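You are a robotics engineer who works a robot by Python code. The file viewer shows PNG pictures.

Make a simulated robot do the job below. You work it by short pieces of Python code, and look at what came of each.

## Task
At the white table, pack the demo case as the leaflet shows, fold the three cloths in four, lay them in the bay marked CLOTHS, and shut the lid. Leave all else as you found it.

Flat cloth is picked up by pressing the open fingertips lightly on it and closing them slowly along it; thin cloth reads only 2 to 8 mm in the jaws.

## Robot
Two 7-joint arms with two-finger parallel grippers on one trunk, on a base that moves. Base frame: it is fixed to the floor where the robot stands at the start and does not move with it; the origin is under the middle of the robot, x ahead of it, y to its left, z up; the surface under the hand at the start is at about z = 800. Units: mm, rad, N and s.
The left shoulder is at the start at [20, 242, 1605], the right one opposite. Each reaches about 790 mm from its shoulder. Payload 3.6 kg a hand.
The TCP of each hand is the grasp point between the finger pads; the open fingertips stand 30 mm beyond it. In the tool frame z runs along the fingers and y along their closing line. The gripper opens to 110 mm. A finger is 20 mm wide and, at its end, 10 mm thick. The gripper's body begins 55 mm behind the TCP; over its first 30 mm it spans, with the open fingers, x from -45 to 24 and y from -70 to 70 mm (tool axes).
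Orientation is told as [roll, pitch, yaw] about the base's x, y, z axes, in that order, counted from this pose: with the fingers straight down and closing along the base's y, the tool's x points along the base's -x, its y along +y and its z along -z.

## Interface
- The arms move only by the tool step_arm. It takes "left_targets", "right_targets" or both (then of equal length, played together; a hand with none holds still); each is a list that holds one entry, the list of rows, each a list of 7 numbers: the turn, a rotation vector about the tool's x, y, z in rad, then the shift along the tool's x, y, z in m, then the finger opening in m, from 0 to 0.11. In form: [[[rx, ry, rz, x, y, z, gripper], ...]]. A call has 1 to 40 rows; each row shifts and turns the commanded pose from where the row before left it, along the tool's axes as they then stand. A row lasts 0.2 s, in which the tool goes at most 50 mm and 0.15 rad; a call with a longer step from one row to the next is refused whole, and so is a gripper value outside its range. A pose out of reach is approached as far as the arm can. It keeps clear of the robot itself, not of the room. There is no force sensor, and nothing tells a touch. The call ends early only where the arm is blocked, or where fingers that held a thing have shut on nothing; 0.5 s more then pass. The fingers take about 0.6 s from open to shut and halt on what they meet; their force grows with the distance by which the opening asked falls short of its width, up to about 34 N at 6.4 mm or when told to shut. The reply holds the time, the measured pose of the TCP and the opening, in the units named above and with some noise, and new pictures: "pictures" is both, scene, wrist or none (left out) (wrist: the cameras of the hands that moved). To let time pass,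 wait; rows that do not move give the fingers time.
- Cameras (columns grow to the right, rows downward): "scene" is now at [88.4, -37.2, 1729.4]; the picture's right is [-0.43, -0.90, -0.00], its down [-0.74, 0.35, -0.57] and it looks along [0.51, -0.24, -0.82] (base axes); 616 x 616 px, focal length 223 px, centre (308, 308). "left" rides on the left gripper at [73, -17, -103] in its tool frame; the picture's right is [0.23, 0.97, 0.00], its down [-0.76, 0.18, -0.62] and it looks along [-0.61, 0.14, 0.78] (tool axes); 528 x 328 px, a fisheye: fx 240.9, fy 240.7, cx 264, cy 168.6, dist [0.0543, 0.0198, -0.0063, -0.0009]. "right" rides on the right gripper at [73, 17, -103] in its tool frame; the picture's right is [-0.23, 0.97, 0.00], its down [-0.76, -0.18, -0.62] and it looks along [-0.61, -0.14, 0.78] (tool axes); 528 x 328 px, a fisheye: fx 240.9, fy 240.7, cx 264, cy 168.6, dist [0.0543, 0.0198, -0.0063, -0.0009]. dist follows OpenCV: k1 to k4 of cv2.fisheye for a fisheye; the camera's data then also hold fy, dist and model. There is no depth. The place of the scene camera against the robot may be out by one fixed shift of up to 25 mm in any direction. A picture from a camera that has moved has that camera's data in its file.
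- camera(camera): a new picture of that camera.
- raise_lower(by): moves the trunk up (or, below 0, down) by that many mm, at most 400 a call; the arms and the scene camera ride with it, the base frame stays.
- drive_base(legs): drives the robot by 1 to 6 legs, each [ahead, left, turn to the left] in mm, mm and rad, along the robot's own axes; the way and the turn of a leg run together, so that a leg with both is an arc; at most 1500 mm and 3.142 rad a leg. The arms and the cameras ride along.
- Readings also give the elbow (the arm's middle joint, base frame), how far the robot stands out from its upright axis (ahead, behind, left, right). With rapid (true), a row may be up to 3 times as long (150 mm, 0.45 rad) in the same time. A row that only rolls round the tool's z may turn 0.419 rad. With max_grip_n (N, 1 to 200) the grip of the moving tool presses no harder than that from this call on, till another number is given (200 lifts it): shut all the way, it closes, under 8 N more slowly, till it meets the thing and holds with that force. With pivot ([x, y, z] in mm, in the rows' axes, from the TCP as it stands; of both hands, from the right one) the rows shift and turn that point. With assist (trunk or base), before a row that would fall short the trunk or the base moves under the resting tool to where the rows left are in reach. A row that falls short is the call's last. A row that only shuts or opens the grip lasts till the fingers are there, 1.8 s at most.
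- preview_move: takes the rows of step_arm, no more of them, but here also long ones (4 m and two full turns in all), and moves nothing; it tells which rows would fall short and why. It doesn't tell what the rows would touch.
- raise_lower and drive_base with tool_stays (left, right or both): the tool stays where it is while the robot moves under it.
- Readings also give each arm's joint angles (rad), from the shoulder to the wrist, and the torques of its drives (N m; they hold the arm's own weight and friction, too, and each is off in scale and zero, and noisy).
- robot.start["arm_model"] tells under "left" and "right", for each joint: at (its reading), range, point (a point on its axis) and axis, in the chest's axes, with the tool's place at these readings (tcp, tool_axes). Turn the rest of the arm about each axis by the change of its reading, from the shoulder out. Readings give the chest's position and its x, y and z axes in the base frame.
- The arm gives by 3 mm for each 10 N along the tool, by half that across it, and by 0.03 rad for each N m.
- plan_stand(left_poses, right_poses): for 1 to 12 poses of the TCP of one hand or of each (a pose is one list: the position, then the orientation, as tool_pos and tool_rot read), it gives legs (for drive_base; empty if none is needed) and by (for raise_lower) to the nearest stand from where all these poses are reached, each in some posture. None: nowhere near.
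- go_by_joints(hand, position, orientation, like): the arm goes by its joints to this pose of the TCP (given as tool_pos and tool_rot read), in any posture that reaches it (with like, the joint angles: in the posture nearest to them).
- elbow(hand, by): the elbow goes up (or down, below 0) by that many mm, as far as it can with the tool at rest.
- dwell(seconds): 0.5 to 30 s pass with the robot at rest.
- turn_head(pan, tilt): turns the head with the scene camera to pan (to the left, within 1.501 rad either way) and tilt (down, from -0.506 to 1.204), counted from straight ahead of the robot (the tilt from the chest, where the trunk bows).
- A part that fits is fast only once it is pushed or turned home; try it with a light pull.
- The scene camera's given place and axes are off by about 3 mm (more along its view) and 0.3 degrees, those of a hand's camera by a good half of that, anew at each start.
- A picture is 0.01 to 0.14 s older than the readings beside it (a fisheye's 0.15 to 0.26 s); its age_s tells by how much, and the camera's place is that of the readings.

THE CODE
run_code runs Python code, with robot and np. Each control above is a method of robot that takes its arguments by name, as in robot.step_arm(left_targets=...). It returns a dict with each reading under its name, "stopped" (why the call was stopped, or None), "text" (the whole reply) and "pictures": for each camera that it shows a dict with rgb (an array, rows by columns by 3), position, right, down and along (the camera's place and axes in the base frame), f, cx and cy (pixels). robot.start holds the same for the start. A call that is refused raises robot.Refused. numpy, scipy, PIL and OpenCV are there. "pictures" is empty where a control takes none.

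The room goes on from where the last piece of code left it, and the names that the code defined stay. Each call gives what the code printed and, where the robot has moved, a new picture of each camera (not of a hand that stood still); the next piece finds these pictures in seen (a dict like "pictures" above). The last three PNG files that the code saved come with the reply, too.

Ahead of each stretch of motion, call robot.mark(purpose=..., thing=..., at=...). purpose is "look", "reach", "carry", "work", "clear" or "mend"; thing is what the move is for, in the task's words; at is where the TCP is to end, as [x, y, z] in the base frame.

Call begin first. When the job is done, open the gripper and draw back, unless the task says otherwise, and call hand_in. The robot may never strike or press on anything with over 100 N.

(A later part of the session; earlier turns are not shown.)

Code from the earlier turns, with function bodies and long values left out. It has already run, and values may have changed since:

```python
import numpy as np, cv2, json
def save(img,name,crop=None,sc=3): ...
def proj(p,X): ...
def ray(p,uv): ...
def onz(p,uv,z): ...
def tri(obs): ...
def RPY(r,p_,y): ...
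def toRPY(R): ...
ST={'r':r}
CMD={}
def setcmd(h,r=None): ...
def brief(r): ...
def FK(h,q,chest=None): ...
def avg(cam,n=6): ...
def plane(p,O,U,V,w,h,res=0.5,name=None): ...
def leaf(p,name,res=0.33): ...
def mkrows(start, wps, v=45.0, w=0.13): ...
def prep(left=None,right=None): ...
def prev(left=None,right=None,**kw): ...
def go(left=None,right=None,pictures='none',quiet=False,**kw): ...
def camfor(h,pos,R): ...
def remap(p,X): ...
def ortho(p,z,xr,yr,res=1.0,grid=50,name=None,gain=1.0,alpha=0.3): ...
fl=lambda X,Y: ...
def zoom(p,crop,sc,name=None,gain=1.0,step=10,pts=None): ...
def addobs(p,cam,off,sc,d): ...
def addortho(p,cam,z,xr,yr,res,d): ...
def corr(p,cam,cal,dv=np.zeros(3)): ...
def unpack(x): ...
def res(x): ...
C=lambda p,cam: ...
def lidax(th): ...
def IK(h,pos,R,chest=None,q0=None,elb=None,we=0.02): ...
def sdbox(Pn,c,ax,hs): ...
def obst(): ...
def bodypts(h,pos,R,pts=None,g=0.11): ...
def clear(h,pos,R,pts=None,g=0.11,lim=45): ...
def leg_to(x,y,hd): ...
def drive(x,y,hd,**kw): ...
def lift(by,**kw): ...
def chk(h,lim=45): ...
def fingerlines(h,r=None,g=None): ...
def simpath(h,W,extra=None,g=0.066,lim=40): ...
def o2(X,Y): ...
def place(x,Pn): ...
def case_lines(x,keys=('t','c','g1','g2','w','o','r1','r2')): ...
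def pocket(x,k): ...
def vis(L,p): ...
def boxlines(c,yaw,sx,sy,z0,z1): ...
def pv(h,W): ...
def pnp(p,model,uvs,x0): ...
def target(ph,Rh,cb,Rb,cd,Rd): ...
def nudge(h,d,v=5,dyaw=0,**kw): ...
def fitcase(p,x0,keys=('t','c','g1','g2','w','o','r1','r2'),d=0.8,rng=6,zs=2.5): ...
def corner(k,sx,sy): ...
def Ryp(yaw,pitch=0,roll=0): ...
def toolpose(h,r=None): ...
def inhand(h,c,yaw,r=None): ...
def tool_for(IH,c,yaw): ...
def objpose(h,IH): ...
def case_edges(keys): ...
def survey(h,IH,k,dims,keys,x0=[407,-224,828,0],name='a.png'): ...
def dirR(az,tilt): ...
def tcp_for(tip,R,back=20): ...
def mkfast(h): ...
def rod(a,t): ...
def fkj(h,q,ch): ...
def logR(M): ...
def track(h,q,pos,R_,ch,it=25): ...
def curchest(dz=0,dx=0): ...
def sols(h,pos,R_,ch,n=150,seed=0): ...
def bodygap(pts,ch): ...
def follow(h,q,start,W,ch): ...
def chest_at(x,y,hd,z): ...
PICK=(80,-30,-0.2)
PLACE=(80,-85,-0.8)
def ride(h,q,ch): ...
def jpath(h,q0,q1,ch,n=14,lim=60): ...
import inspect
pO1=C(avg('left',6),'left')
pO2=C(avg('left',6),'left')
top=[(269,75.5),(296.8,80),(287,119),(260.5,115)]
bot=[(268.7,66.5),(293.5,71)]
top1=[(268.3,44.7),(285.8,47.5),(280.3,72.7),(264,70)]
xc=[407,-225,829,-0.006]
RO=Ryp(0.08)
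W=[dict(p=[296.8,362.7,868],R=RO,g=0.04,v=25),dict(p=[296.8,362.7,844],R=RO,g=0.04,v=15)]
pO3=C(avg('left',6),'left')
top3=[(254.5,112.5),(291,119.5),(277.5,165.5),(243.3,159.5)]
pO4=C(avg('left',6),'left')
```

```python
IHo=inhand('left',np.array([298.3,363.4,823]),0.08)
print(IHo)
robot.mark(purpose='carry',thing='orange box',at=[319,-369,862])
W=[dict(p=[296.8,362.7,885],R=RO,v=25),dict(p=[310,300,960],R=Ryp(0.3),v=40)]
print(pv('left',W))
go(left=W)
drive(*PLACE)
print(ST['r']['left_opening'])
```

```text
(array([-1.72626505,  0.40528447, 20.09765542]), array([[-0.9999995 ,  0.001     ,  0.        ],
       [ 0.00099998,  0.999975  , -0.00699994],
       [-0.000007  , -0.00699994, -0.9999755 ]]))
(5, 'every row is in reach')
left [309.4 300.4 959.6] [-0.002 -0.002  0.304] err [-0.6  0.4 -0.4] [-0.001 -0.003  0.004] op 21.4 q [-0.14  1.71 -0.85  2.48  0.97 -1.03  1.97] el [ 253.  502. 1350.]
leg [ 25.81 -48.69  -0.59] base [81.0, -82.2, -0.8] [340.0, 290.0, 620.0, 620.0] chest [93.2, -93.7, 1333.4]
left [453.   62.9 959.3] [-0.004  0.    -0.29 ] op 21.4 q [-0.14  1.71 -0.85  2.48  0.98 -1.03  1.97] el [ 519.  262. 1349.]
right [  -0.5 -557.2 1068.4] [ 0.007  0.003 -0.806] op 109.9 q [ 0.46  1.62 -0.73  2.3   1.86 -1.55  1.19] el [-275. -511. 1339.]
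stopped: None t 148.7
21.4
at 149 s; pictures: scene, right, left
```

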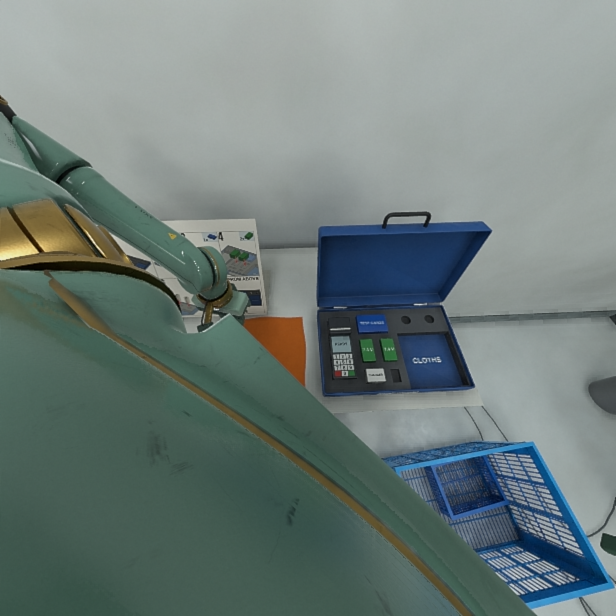

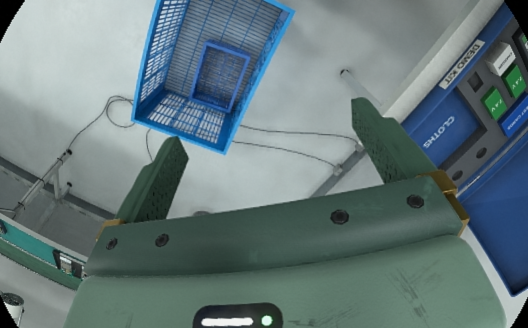

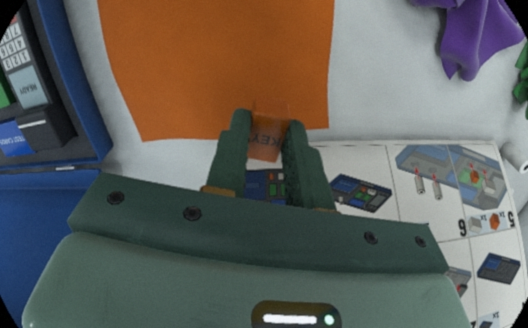

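```python
tp=tool_for(IHo,np.array([320,-369.4,868]),-0.006)
print(tp)
W=[dict(p=[390,-150,950],R=Ryp(-0.15),v=48),dict(p=[tp[0][0],tp[0][1],925],R=tp[1],v=45),dict(p=tp[0],R=tp[1],v=20)]
print(pv('left',W))
print(simpath('left',W,g=0.022))
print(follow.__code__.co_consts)
```

```text
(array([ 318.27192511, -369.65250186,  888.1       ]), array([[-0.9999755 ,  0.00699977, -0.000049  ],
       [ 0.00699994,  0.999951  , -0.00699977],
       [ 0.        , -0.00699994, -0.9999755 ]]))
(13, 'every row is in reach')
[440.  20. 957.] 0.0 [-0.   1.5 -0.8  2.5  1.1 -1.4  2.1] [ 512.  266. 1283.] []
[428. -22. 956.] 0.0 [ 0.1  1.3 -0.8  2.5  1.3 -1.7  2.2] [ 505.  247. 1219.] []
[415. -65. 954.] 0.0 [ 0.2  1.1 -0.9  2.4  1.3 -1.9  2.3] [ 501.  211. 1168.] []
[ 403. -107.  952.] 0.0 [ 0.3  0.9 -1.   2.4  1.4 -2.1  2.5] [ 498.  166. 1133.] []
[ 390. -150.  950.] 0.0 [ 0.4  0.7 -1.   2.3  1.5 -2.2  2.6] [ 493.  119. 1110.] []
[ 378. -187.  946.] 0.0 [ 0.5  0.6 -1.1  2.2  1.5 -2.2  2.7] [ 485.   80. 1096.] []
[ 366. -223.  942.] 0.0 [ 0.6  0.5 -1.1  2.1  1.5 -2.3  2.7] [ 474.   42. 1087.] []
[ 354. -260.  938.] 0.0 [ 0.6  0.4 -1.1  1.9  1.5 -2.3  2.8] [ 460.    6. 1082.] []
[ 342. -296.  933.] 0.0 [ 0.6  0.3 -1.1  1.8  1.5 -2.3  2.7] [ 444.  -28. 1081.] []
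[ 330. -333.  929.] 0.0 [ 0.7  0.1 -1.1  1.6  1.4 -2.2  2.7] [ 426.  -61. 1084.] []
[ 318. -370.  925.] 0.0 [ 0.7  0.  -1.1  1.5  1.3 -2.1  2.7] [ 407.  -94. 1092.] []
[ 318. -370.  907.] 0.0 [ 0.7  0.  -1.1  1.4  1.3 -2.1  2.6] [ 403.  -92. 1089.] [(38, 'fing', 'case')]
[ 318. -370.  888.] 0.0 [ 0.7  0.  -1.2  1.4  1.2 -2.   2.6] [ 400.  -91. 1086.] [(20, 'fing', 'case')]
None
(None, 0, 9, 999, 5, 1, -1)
at 149 s; pictures: scene
```

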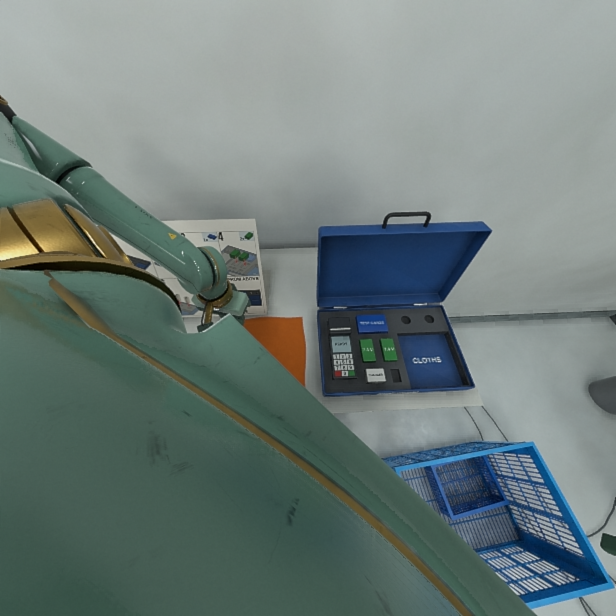

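```python
go(left=W)
xc=survey('left',IHo,'o',(33,21,25),keys=('o','r1','r2'),x0=[407,-225,829,-0.006])
print(xc)
```

```text
left [ 317.8 -370.   887.5] [-0.003 -0.004 -0.01 ] err [-0.5 -0.3 -0.6] [ 0.004 -0.004 -0.003] op 21.4 q [ 0.63  0.   -1.1   1.38  1.19 -2.03  2.54] el [ 389.  -88. 1079.]
case [ 405.058 -228.102  830.041    0.005] pocket [ 319.9 -373.5  830. ] obj [ 319.6 -369.7  867.4] [ 0.004 -0.004 -0.009] d [ 0.3 -3.8] dyaw 0.014 bottom above foam 12.4
(array([ 405.05816468, -228.10183912,  830.04118193,    0.00546198]), array([  0.2669311 ,  -3.78819554, -37.36710307]), {'position': array([ 244.04829588, -385.6381487 ,  990.29580643]), 'right': array([-0.21118016,  0.97739161, -0.01281826]), 'down': array([0.7608535 , 0.1726587 , 0.62563097]), 'along': array([ 0.61364813,  0.12236108, -0.78004466]), 'f': 240.9, 'cx': 264.0, 'cy': 168.6, 'fy': 240.7, 'dist': array([ 0.0543,  0.0198, -0.0063, -0.0009]), 'model': 'fisheye', 'age_s': 0.224, 'rgb': array([[[1, 1, 0],
        [1, 0, 0],
        [1, 0, 0],
        ...,
        [1, 1, 1],
        [0, 0, 0],
        [1, 1, 1]],

       [[0, 0, 0],
        [0, 0, 0],
        [0, 0, 0],
        ...,
        [0, 1, 1],
        [0, 1, 0],
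        [1, 2, 1]],

       [[1, 0, 1],
        [0, 0, 0],
        [1, 0, 1],
        ...,
        [0, 0, 0],
        [0, 0, 1],
        [1, 1, 1]],

       ...,

       [[0, 0, 0],
        [0, 0, 0],
        [0, 0, 0],
        ...,
        [0, 0, 0],
        [0, 0, 0],
        [1, 1, 1]],

       [[1, 1, 1],
        [0, 0, 0],
        [0, 0, 1],
        ...,
        [1, 1, 1],
        [1, 0, 1],
        [0, 0, 0]],

       [[1, 1, 0],
        [0, 0, 0],
        [0, 1, 0],
        ...,
        [1, 0, 1],
        [1, 1, 1],
        [1, 1, 1]]], shape=(328, 528, 3), dtype=uint8)})
at 152 s; pictures: scene, left, a.png
```

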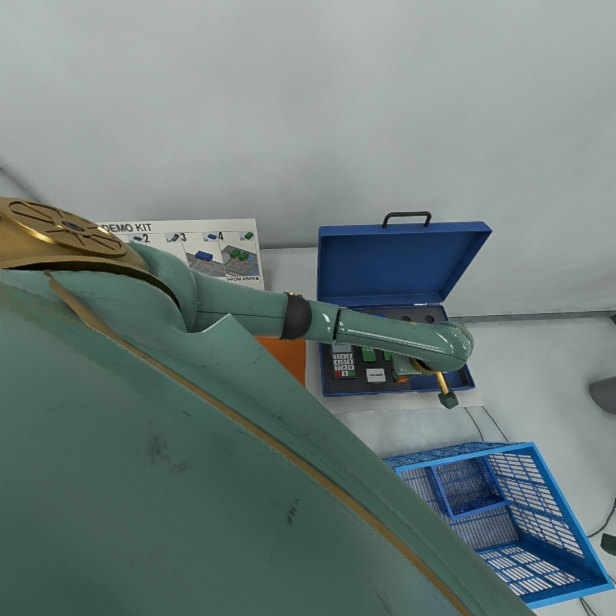

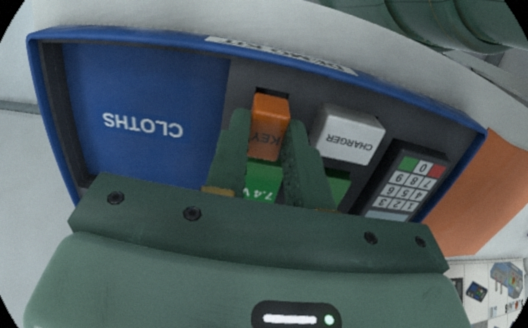

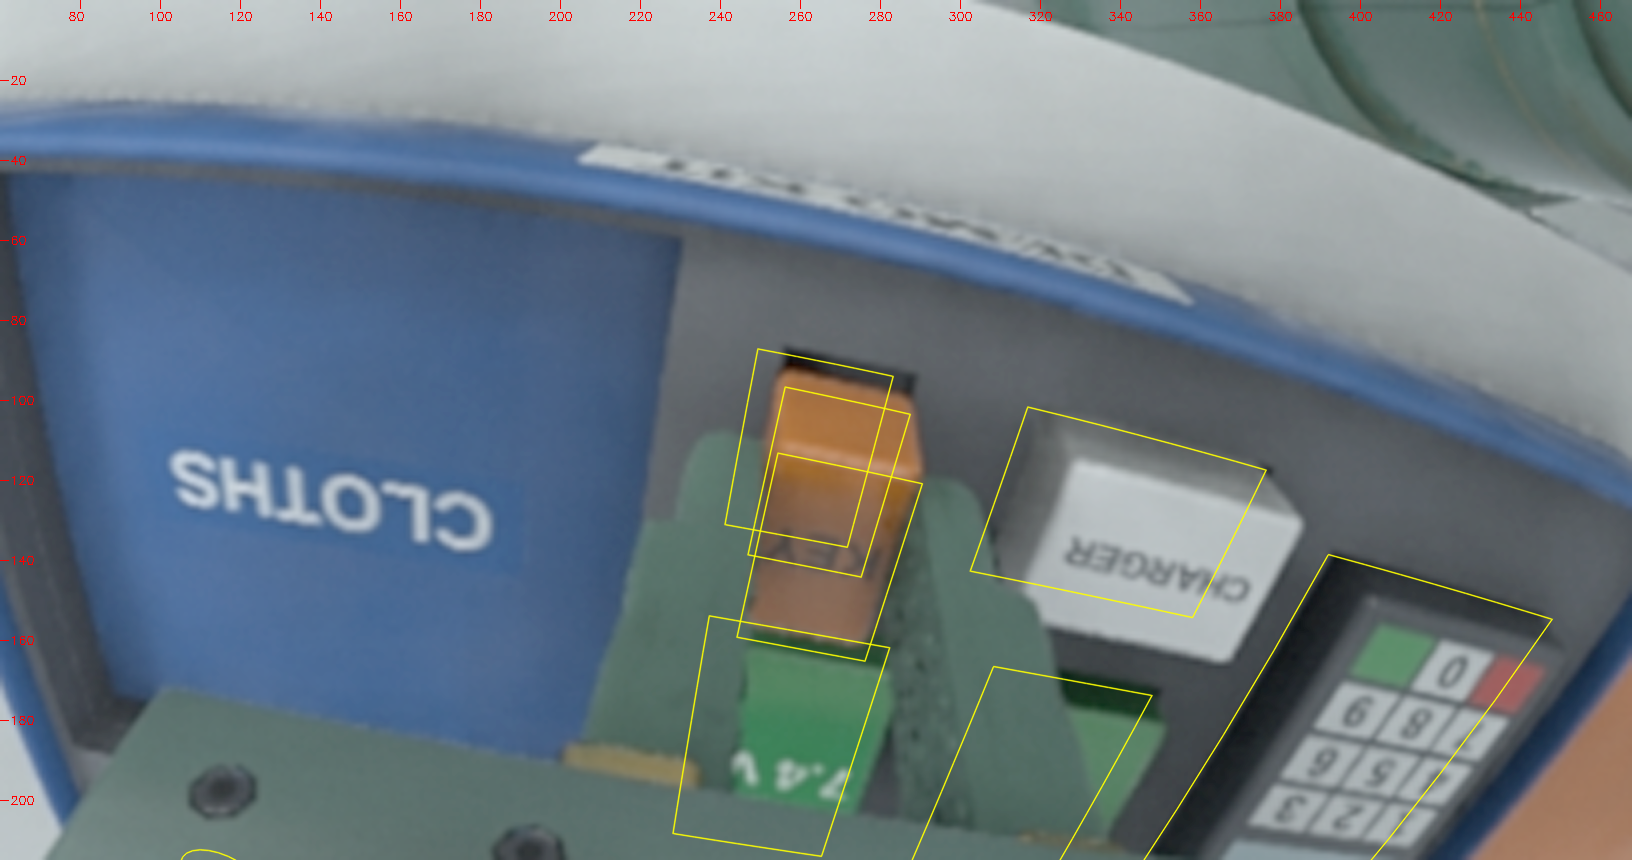

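```python
pO5=xc[2]
zoom(pO5,(225,70,315,175),10,'a.png',gain=1.5,step=5)
zoom(pO4,(225,70,315,175),10,'b.png',gain=1.5,step=5)
```

```text
at 152 s; pictures: a.png, b.png
```

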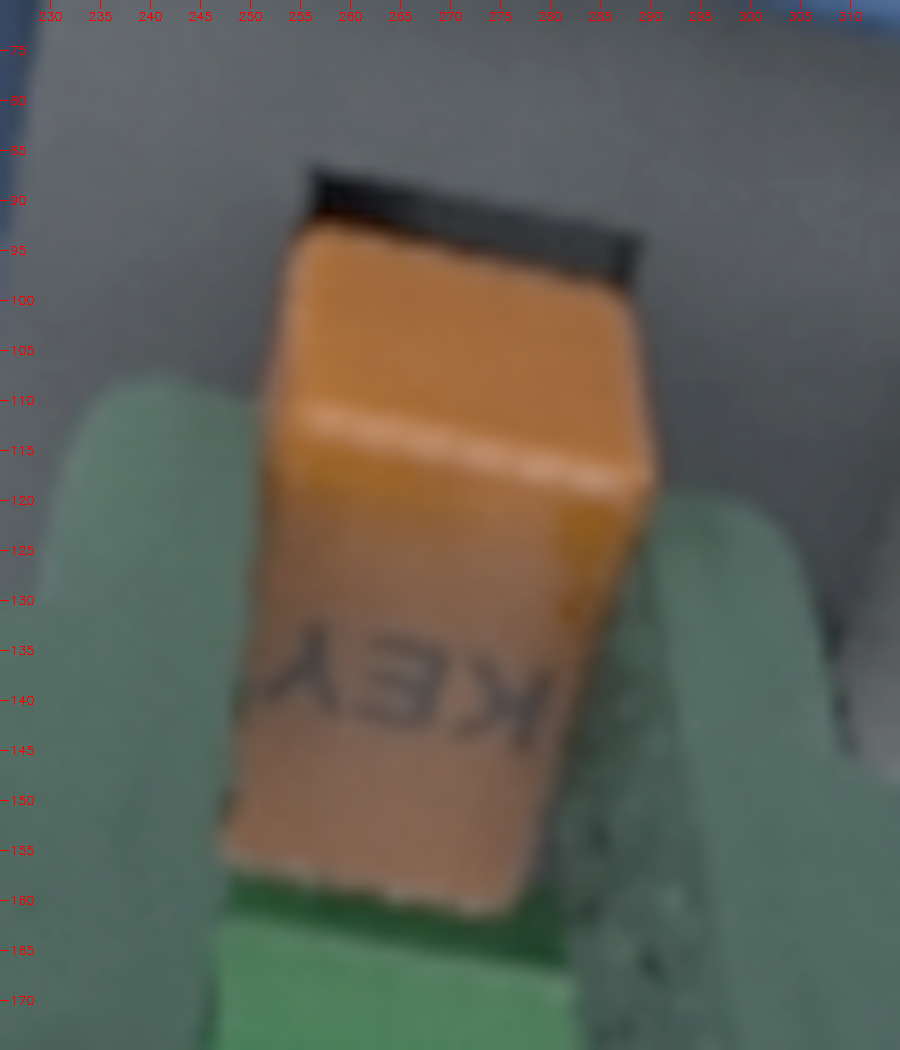

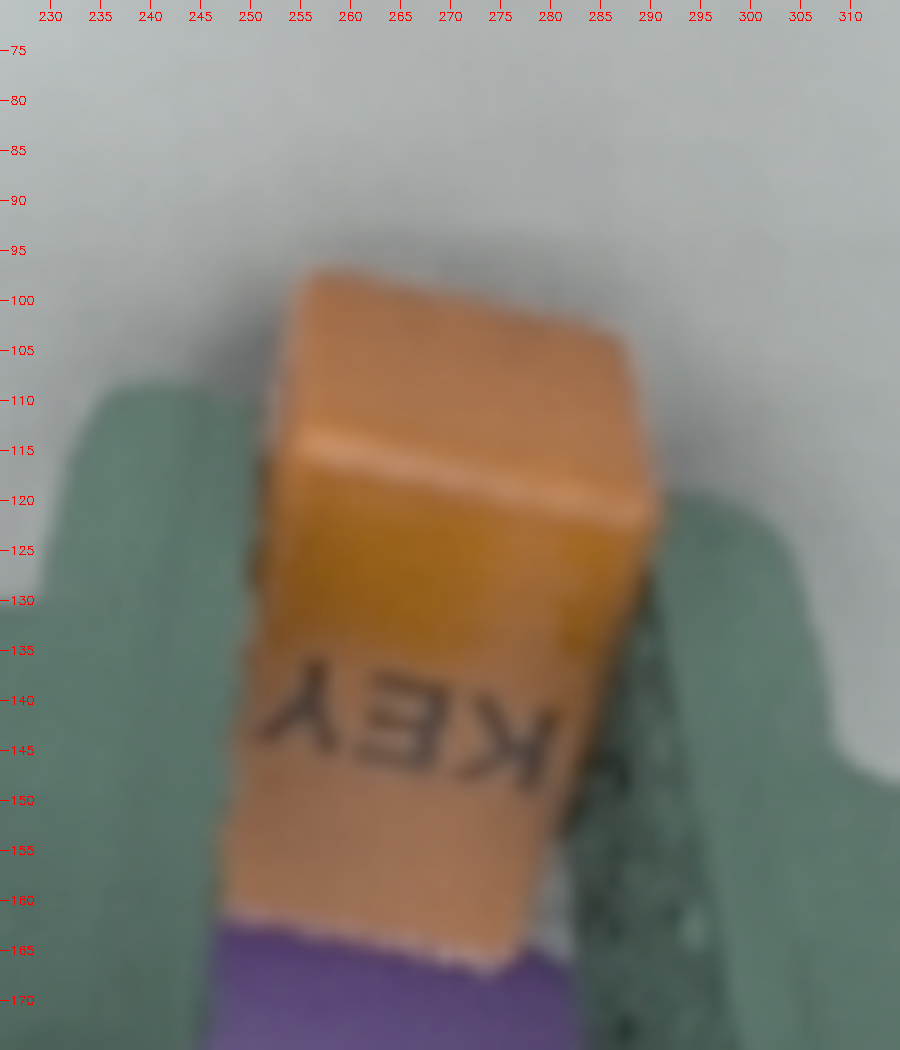

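```python
from scipy.optimize import least_squares
from scipy.spatial.transform import Rotation as Rot
def boxpts(c,Rm,d):  # c top centre
    sx,sy,sz=d
    P=np.array([[-sx/2,-sy/2,0],[-sx/2,sy/2,0],[sx/2,sy/2,0],[-sx/2,-sy/2,-sz],[-sx/2,sy/2,-sz]])
    return c+P@Rm.T
d=(33,21,25)
obs4=np.array([(253.5,113),(290.8,120.5),(276.5,167.5),(255,96.3),(287.5,103.3)])
obs5=obs4+np.array([(0,-2.6),(0,-2.6),(0.3,-5.3),(0,-4.7),(0.3,-4.7)])
def fit(p,obs,c0,yaw,free):
    def res(x):
        Rm=Rot.from_euler('ZY',[yaw,x[3] if free else 0]).as_matrix()
        return (np.array([proj(p,X) for X in boxpts(c0+x[:3],Rm,d)]).reshape(-1,2)-obs).ravel()
    s=least_squares(res,np.zeros(4)); return s.x,s.fun
x4,f4=fit(pO4,obs4,np.array([298.3,363.4,823]),0.08,True); print(x4.round(3),f4.round(1))
c,e=objpose('left',IHo); print(c,e)
x5,f5=fit(pO5,obs5,c,e[2],True); print(x5.round(3),f5.round(1))
for z in (826,828,830,832):
    a,b=onz(pO5,(255.8,86.4),z),onz(pO5,(289.3,93.3),z); print(z,a.round(1),b.round(1),np.linalg.norm(a-b))
```

```text
[-2.832 -1.13   5.441 -0.015] [-0.2 -0.4  0.2  0.2 -0.5 -0.1  0.3  0.   0.2  0.2]
[ 319.61000566 -369.67309364  867.408285  ] [ 0.003996 -0.004004 -0.009   ]
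[-3.396 -1.049  2.57   0.052] [-0.1 -0.4 -0.   0.1 -0.9  0.2  0.8  0.   0.3  0.1]
826 [ 301.9 -381.2  826. ] [ 301.7 -356.8  826. ] 24.39152378725231
828 [ 301.2 -381.3  828. ] [ 301.  -357.2  828. ] 24.094601737725977
830 [ 300.5 -381.3  830. ] [ 300.3 -357.5  830. ] 23.797679688199757
832 [ 299.8 -381.4  832. ] [ 299.6 -357.9  832. ] 23.50075763867342
at 152 s; pictures: none, as the robot has not moved
```

```python
tpos,tR=toolpose('left')
c5=c+x5[:3]+np.array([0.7,0.3,-2]); R5=Rot.from_euler('ZY',[e[2],0.06]).as_matrix()
IHo2=(tR.T@(c5-tpos), tR.T@R5)
print(IHo2, objpose('left',IHo2))
tp=tool_for(IHo2,np.array([319.2,-369.3,858.5]),0.0)
print(tp[0],toRPY(tp[1]))
go(left=[dict(p=tp[0],R=tp[1],v=8,w=0.04)])
pO6=C(avg('left',6),'left')
zoom(pO6,(225,70,315,175),10,'a.png',gain=1.5,step=5)
```

```text
(array([ 0.95968685, -0.37260751, 19.51965442]), array([[-0.9979522 ,  0.00099999, -0.06395629],
       [ 0.00119006,  0.99999499, -0.00293389],
       [ 0.06395303, -0.00300399, -0.99794839]])) (array([ 316.91412692, -370.42232724,  867.97786865]), array([ 0.   ,  0.06 , -0.009]))
[ 318.90982391 -368.86971712  878.03989248] [-0.00293991 -0.06399997 -0.00100204]
left [ 318.6 -369.2  876.8] [-0.004 -0.063 -0.003] err [-0.3 -0.3 -1.2] [-0.001  0.001 -0.002] op 21.4 q [ 0.63 -0.01 -1.14  1.35  1.12 -2.    2.55] el [ 385.  -90. 1078.]
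at 152 s; pictures: scene, left, a.png
```

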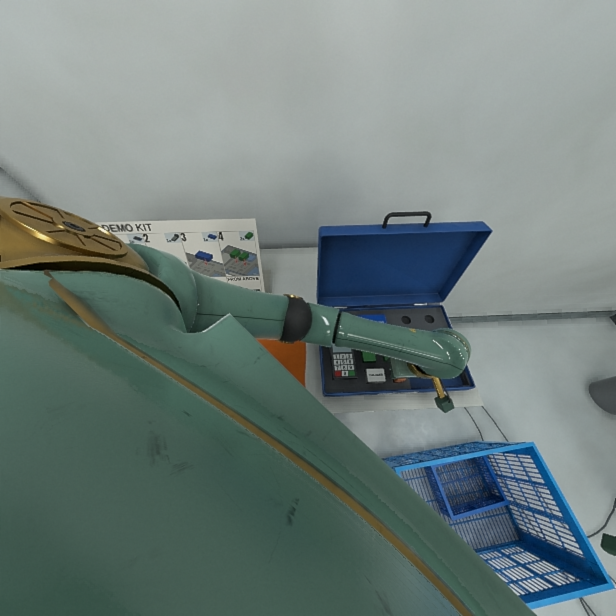

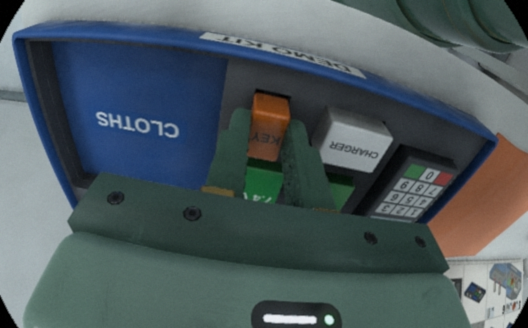

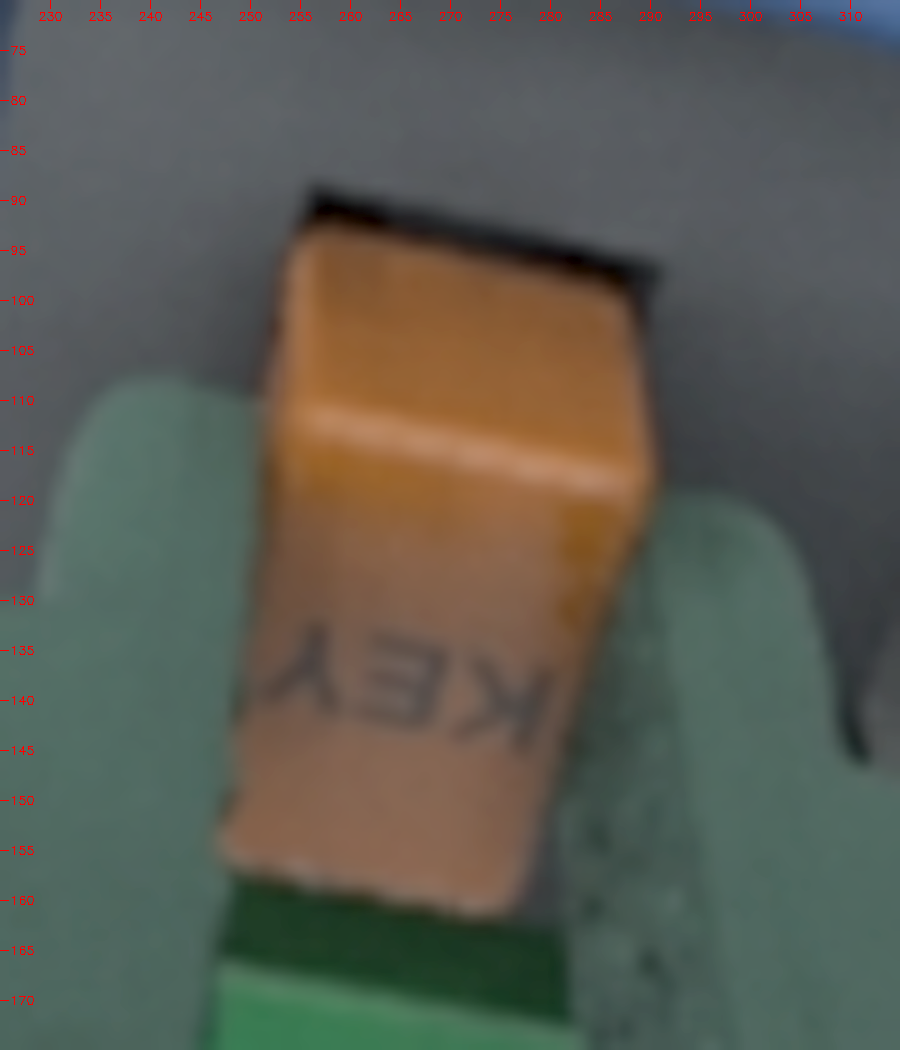

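```python
print([onz(pO6,u,828).round(1) for u in ((255.7,88.2),(291.5,96.3))],[onz(pO6,u,832).round(1) for u in ((255,91.6),(287.8,98.6))])
nudge('left',[0.8,1.7,-2],v=5)
pO7=C(avg('left',6),'left')
zoom(pO7,(225,70,315,175),10,'a.png',gain=1.5,step=5)
```

```text
[array([ 301.8, -380.6,  828. ]), array([ 301.9, -356.5,  828. ])] [array([ 302.5, -380.7,  832. ]), array([ 302.4, -359.1,  832. ])]
left [ 320.1 -367.4  874.9] [-0.005 -0.065 -0.005] err [ 0.4 -0.2 -1.1] [-0.002 -0.001 -0.004] op 21.4 q [ 0.62 -0.   -1.14  1.36  1.12 -2.    2.55] el [ 386.  -88. 1077.]
at 153 s; pictures: scene, a.png
```

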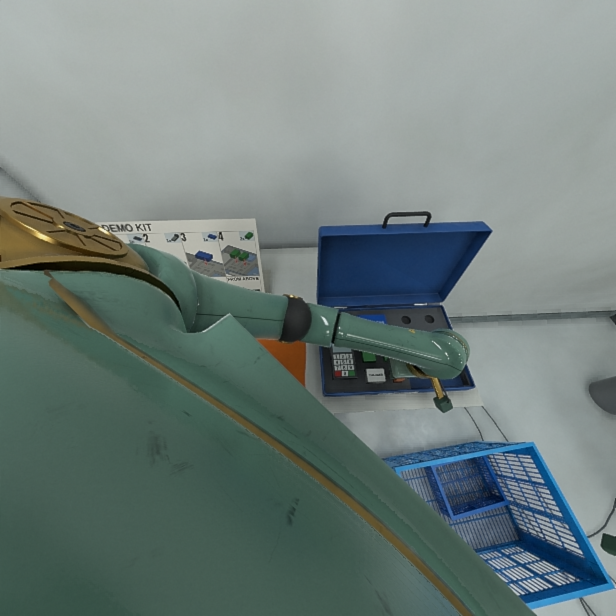

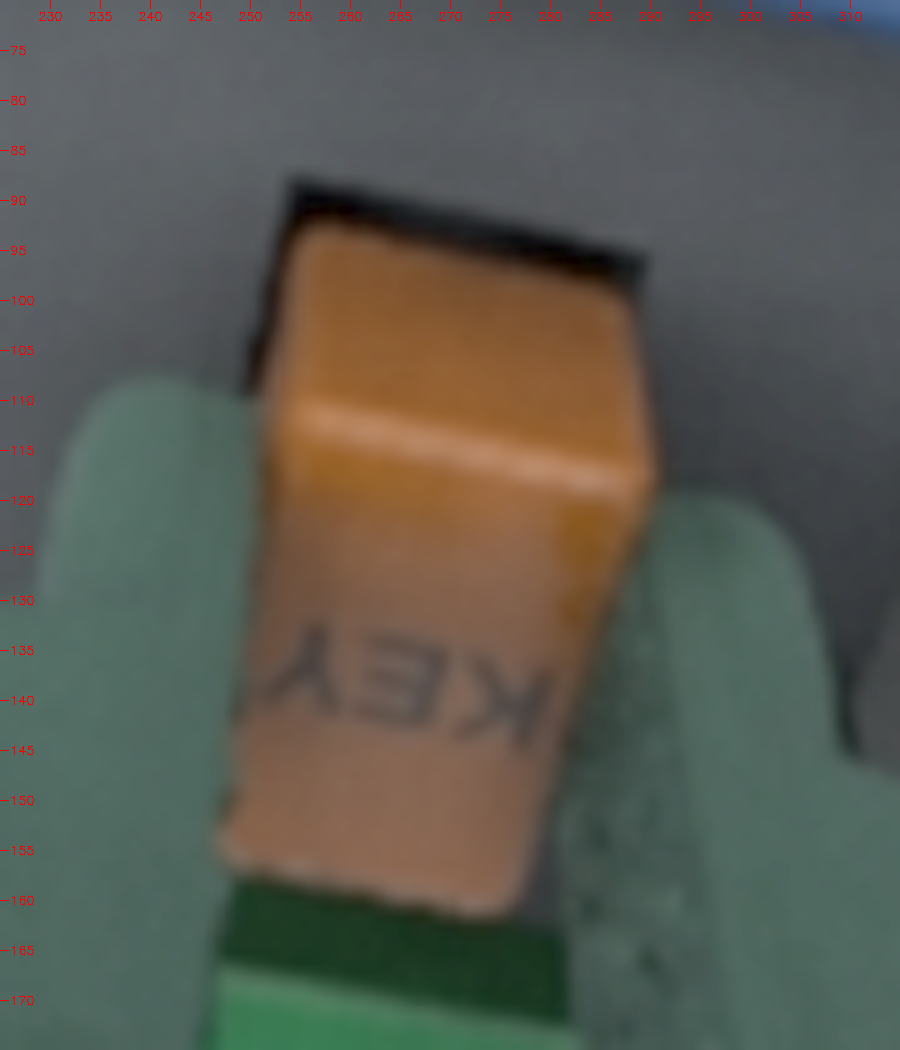

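```python
nudge('left',[-0.3,0,-6],v=4)
pO8=C(avg('left',6),'left')
zoom(pO8,(225,70,315,175),10,'a.png',gain=1.5,step=5)
```

```text
left [ 319.3 -366.9  869.4] [-0.004 -0.065 -0.003] err [-0.1  0.3 -0.6] [-0.001 -0.001 -0.002] op 21.4 q [ 0.62 -0.   -1.15  1.34  1.1  -1.97  2.53] el [ 384.  -87. 1077.]
at 154 s; pictures: scene, left, a.png
```

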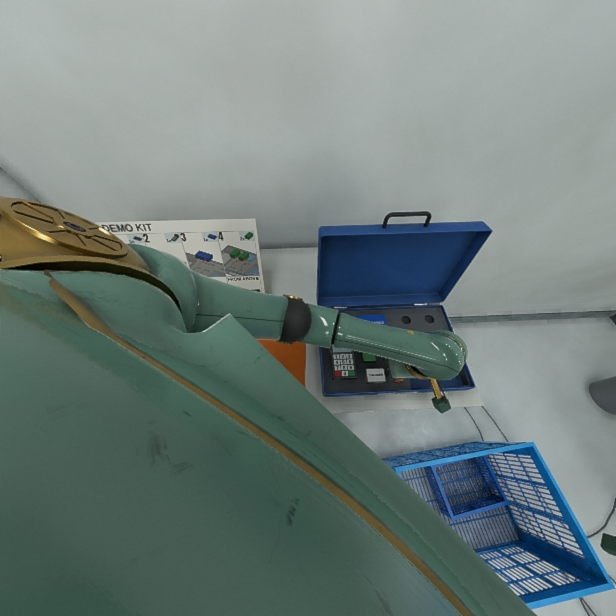

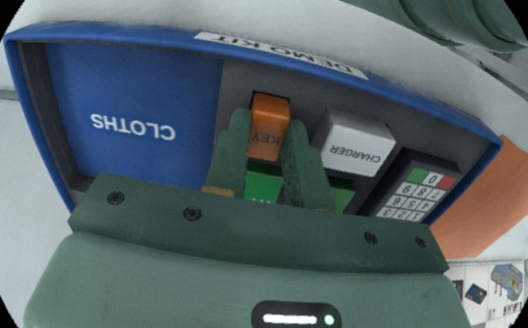

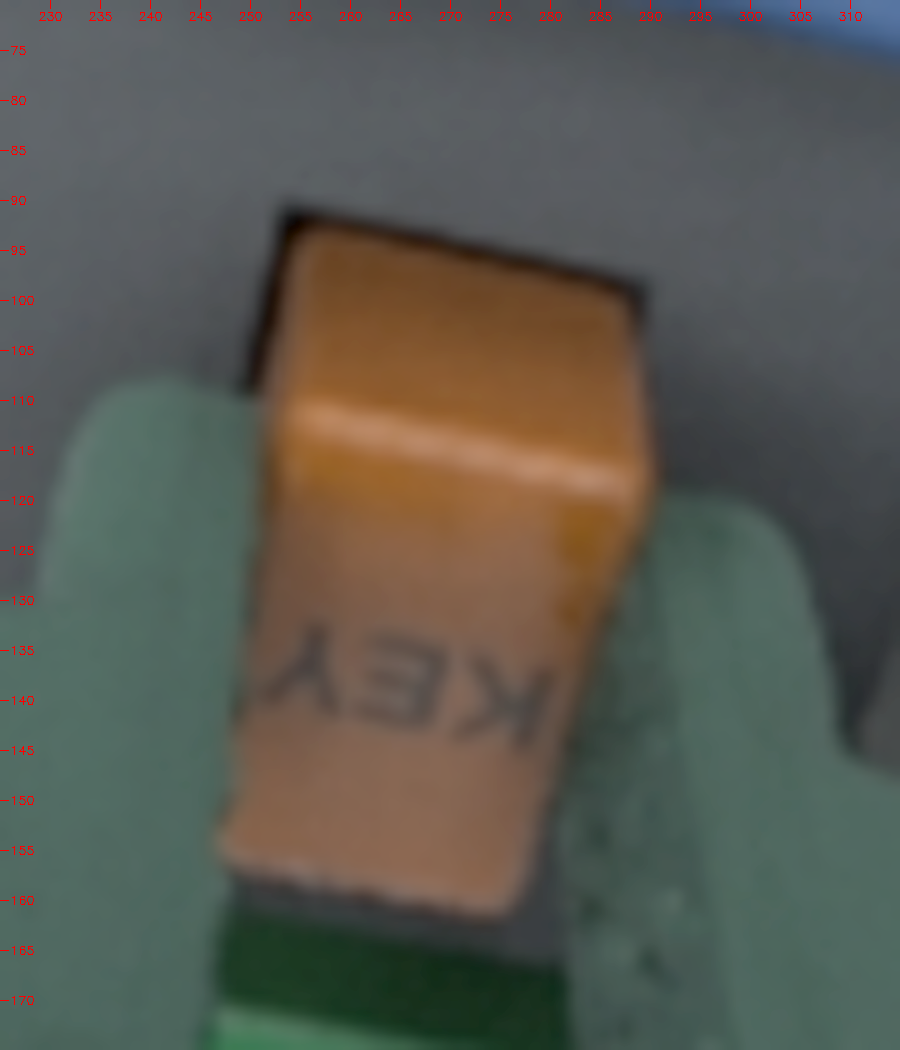

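```python
nudge('left',[0,0,-7],v=4)
pO9=C(avg('left',6),'left')
zoom(pO9,(225,70,315,175),10,'a.png',gain=1.5,step=5)
```

```text
left [ 319.4 -367.6  862.8] [-0.004 -0.065 -0.005] err [-0.  -0.4 -0.2] [-0.001 -0.001 -0.004] op 21.4 q [ 0.62 -0.01 -1.15  1.31  1.08 -1.94  2.51] el [ 383.  -88. 1077.]
at 155 s; pictures: scene, left, a.png
```

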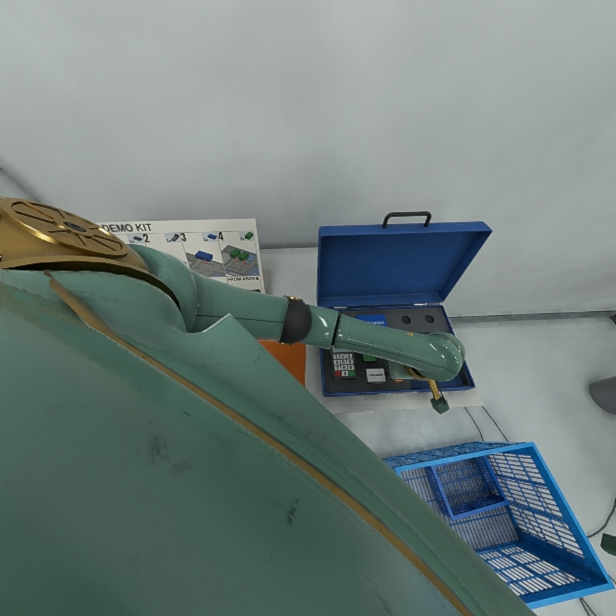

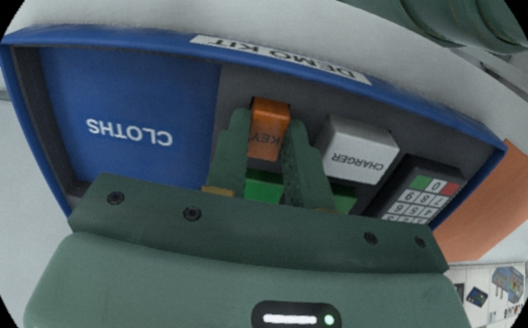

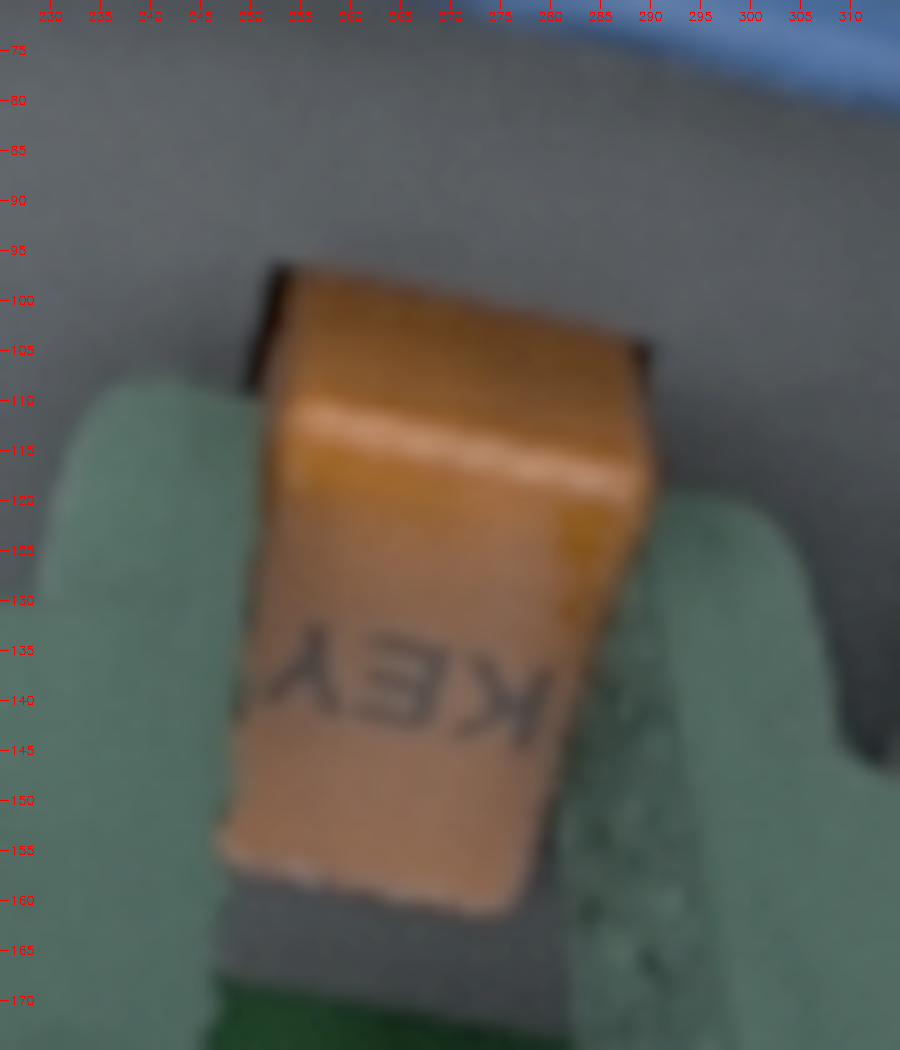

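```python
nudge('left',[0,0,-2.5],v=4)
robot.mark(purpose='clear',thing='orange box',at=[319,-367,900])
go(left=[dict(g=0.032,n=1),dict(n=1)],max_grip_n=16)
pO10=C(avg('left',6),'left')
zoom(pO10,(225,70,315,175),10,'a.png',gain=1.5,step=5)
import dis,io
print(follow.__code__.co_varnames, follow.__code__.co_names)
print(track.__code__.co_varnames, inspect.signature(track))
```

```text
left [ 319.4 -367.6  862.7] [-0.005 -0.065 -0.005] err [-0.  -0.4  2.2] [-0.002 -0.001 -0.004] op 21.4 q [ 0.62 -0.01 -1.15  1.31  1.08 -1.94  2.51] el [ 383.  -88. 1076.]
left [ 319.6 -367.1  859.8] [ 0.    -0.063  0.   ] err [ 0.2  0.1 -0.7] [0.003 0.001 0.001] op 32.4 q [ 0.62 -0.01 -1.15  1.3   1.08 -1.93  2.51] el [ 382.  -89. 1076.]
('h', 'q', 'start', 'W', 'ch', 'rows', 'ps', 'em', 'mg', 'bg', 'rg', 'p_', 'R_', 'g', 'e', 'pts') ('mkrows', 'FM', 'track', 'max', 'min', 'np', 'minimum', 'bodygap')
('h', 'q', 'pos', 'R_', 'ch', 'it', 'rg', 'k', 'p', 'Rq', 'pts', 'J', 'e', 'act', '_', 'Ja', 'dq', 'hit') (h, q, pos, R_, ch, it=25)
at 156 s; pictures: scene, left, a.png
```

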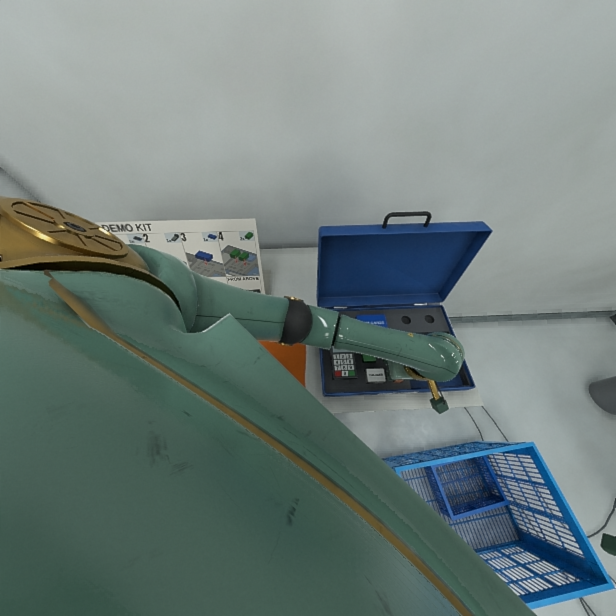

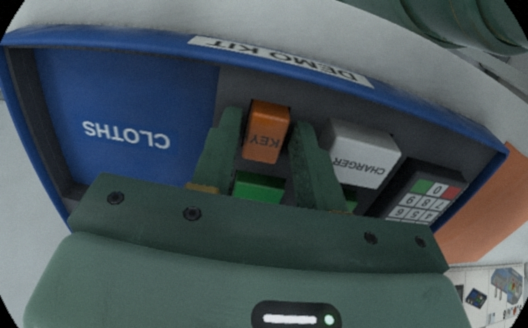

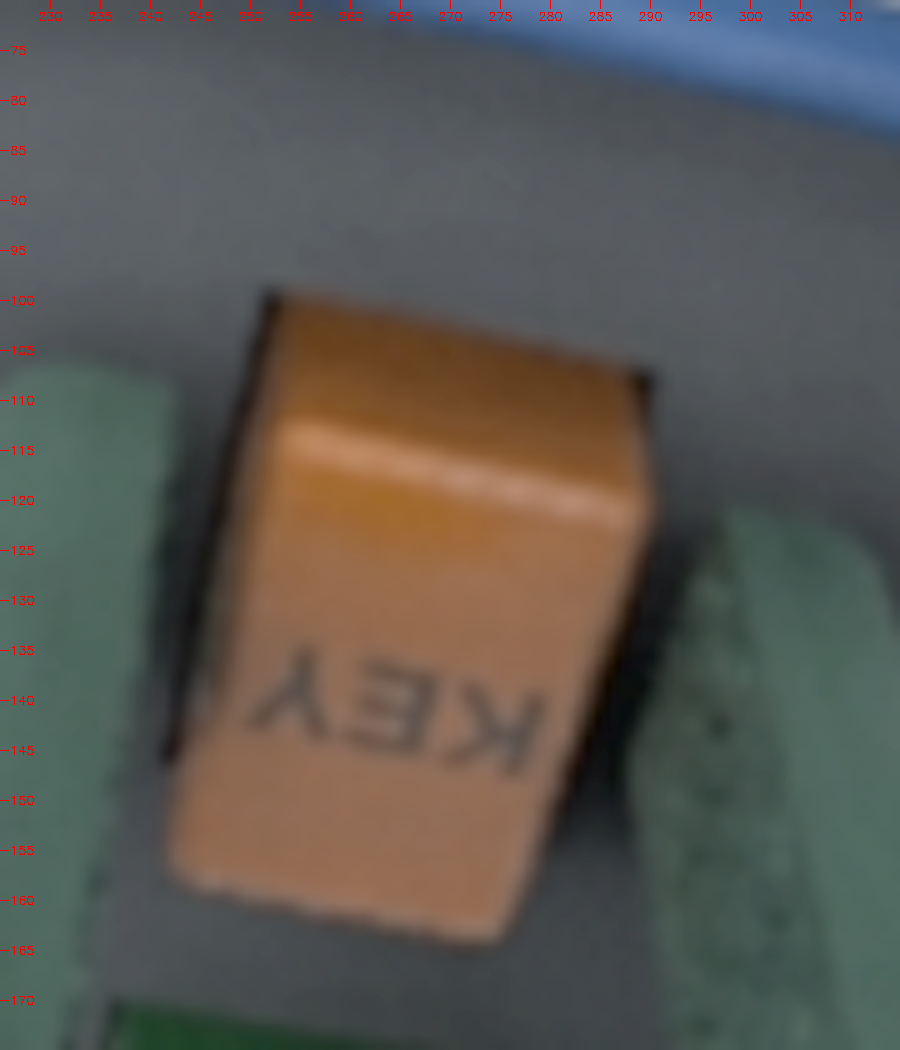

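```python
r=ST['r']; q=np.array(r['left_joint angles'])
ch=curchest()
print(ch)
print(chest_at(80,-85,-0.8,1333))
W=[dict(p=[319,-367,950],R=Ryp(0,-0.06))]
print(follow('left',q,(CMD['left'][0],CMD['left'][1],0.032),W,ch))
print(CMD['left'])
print(dirR(-0.45,0.7).round(2),toRPY(dirR(-0.45,0.7)))
```

```text
(array([  92.8,  -94.8, 1333.1]), array([[ 0.6982,  0.7151,  0.0339],
       [-0.7143,  0.699 , -0.035 ],
       [-0.0487,  0.0002,  0.9988]]))
(array([  91.87188233,  -97.22374779, 1333.        ]), array([[ 0.69586364,  0.71735609,  0.03426414],
       [-0.71648804,  0.69670671, -0.03527968],
       [-0.04918015,  0.        ,  0.99878992]]))
(array([ 0.65087632, -0.01428082, -1.04516947,  1.55051358,  1.37059207,
       -2.38816616,  2.80196974]), np.float64(0.04988496760384188), np.float64(0.2000002575401676), np.float64(40.01667590698034), [array([ 319., -367.,  950.]), array([[-0.99820054,  0.        ,  0.05996401],
       [-0.        ,  1.        ,  0.        ],
       [-0.05996401,  0.        , -0.99820054]]), 0.032], array([[ 230.9189    ,   12.81872   , 1332.38004   ],
       [ 279.61447354,   60.42341958, 1332.39328239],
       [ 315.72855452,   21.485855  , 1255.28431384],
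       [ 390.20287612,  -95.28370798, 1083.96893894],
       [ 371.51539405, -190.06832717, 1085.34663976],
       [ 307.64500534, -367.03444236, 1139.69109568],
       [ 310.87818433, -367.00070137, 1084.7854071 ]]))
[array([ 319.40982391, -367.16971712,  860.53989248]), array([[-0.9979522 ,  0.00119006,  0.06395303],
       [ 0.00099999,  0.99999499, -0.00300399],
       [-0.06395629, -0.00293389, -0.99794839]]), 0.032]
[[-0.69  0.43  0.58]
 [ 0.33  0.9  -0.28]
 [-0.64  0.   -0.76]] [ 0.   -0.7  -0.45]
at 156 s; pictures: none, as the robot has not moved
```

```python
def xform(pose,A,B):
    # pose rides with base from stand A to stand B
    Rz=Rot.from_euler('z',B[2]-A[2]).as_matrix()
    p=Rz@(pose[0]-np.array([A[0],A[1],0]))+np.array([B[0],B[1],0])
    return [p,Rz@pose[1],pose[2]]
def F(tag,q,st,W,ch):
    q,em,mg,bg,st,pts=follow('left',q,st,W,ch)
    print(tag,st[0].round(),'err %.1f marg %.2f body %.0f'%(em,mg,bg),q.round(2),'el',pts[3].round())
    return q,st
def rollseq(zc,azp,tilt,azq,M,Raz,rolls=((559,461),(615,459)),holes=((489,-517),(490,-442))):
    q=np.array(ST['r']['left_joint angles']); st=list(CMD['left'])
    cP=chest_at(*PICK,zc); cQ=chest_at(*PLACE,zc)
    q,st=F('up',q,st,[dict(p=[319,-367,950],R=Ryp(0,-0.06))],curchest())
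    for ro,ho in zip(rolls,holes):
        q,st=F('M',q,st,[dict(p=M,R=dirR(Raz,tilt))],cQ)
        st=xform(st,PLACE,PICK)
        print('  after turn',st[0].round(),toRPY(st[1]).round(2))
        Rg=dirR(azp,tilt)
        g=tcp_for(np.array([ro[0],ro[1],846.]),Rg)
        q,st=F('pre',q,st,[dict(p=g-Rg[:,2]*70,R=Rg)],cP)
        q,st=F('grasp',q,st,[dict(p=g,R=Rg)],cP)
        m=xform([np.array(M,float),dirR(Raz,tilt),0],PLACE,PICK)
        q,st=F('back',q,st,[dict(p=g+[0,0,60],R=Rg),dict(p=m[0],R=m[1])],cP)
        st=xform(st,PICK,PLACE)
        Rq=dirR(azq,tilt)
        g=tcp_for(np.array([ho[0],ho[1],855.]),Rq)
        q,st=F('over',q,st,[dict(p=g+[0,0,80],R=Rq)],cQ)
        q,st=F('in',q,st,[dict(p=g,R=Rq)],cQ)
        q,st=F('out',q,st,[dict(p=g-Rq[:,2]*60+[0,0,40],R=Rq)],cQ)
rollseq(1333,-0.45,0.7,-1.25,[480,40,990],-1.05)
```

```text
up [ 319. -367.  950.] err 0.0 marg 0.20 body 40 [ 0.65 -0.01 -1.05  1.55  1.37 -2.39  2.8 ] el [ 390.  -95. 1084.]
M [480.  40. 990.] err 22.0 marg 0.00 body 27 [ 1.33  2.02 -2.44  2.46 -0.3  -0.45  1.5 ] el [ 402.  345. 1345.]
  after turn [340. 299. 990.] [ 0.   -0.7  -0.45]
pre [507. 486. 915.] err 0.1 marg 0.00 body 229 [ 1.55  1.54 -2.57  1.42  0.47  0.4   0.73] el [ 249.  500. 1306.]
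grasp [547. 467. 861.] err 0.2 marg 0.01 body 225 [ 1.25  1.23 -2.51  1.17  0.94  0.56  0.44] el [ 323.  462. 1266.]
back [340. 299. 990.] err 0.2 marg 0.00 body 214 [ 1.42  2.07 -2.49  2.46 -0.17 -0.42  1.32] el [  87.  504. 1337.]
over [ 485. -505.  950.] err 0.3 marg 0.00 body 80 [ 1.53  0.03 -2.33  1.17  0.9  -0.53  1.65] el [ 487. -172. 1283.]
in [ 485. -505.  870.] err 0.1 marg 0.20 body 59 [ 1.29 -0.07 -2.37  0.84  0.83 -0.38  1.58] el [ 449. -177. 1213.]
out [ 473. -468.  956.] err 0.1 marg 0.26 body 76 [ 1.54  0.16 -2.27  1.41  0.77 -0.68  1.79] el [ 514. -146. 1289.]
M [480.  40. 990.] err 0.1 marg 0.00 body 107 [ 1.37  2.04 -2.46  2.46 -0.24 -0.43  1.43] el [ 396.  348. 1341.]
  after turn [340. 299. 990.] [ 0.   -0.7  -0.45]
pre [563. 484. 915.] err 0.2 marg 0.00 body 229 [ 1.51  1.36 -2.57  1.25  0.51  0.47  0.81] el [ 299.  481. 1299.]
grasp [603. 465. 861.] err 0.2 marg 0.09 body 213 [ 1.19  1.09 -2.44  0.94  0.74  0.59  0.73] el [ 351.  436. 1245.]
back [340. 299. 990.] err 0.2 marg 0.00 body 214 [ 1.24  1.98 -2.38  2.46 -0.41 -0.48  1.65] el [ 119.  509. 1352.]
over [ 486. -430.  950.] err 0.1 marg 0.03 body 116 [ 1.45  0.33 -2.14  1.54  0.69 -0.78  1.72] el [ 542. -100. 1267.]
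in [ 486. -430.  870.] err 0.0 marg 0.43 body 106 [ 1.25  0.25 -2.13  1.28  0.5  -0.65  1.73] el [ 515. -107. 1207.]
out [ 474. -393.  956.] err 0.0 marg 0.44 body 118 [ 1.44  0.44 -2.12  1.72  0.63 -0.89  1.79] el [ 557.  -72. 1265.]
at 156 s; pictures: none, as the robot has not moved
```

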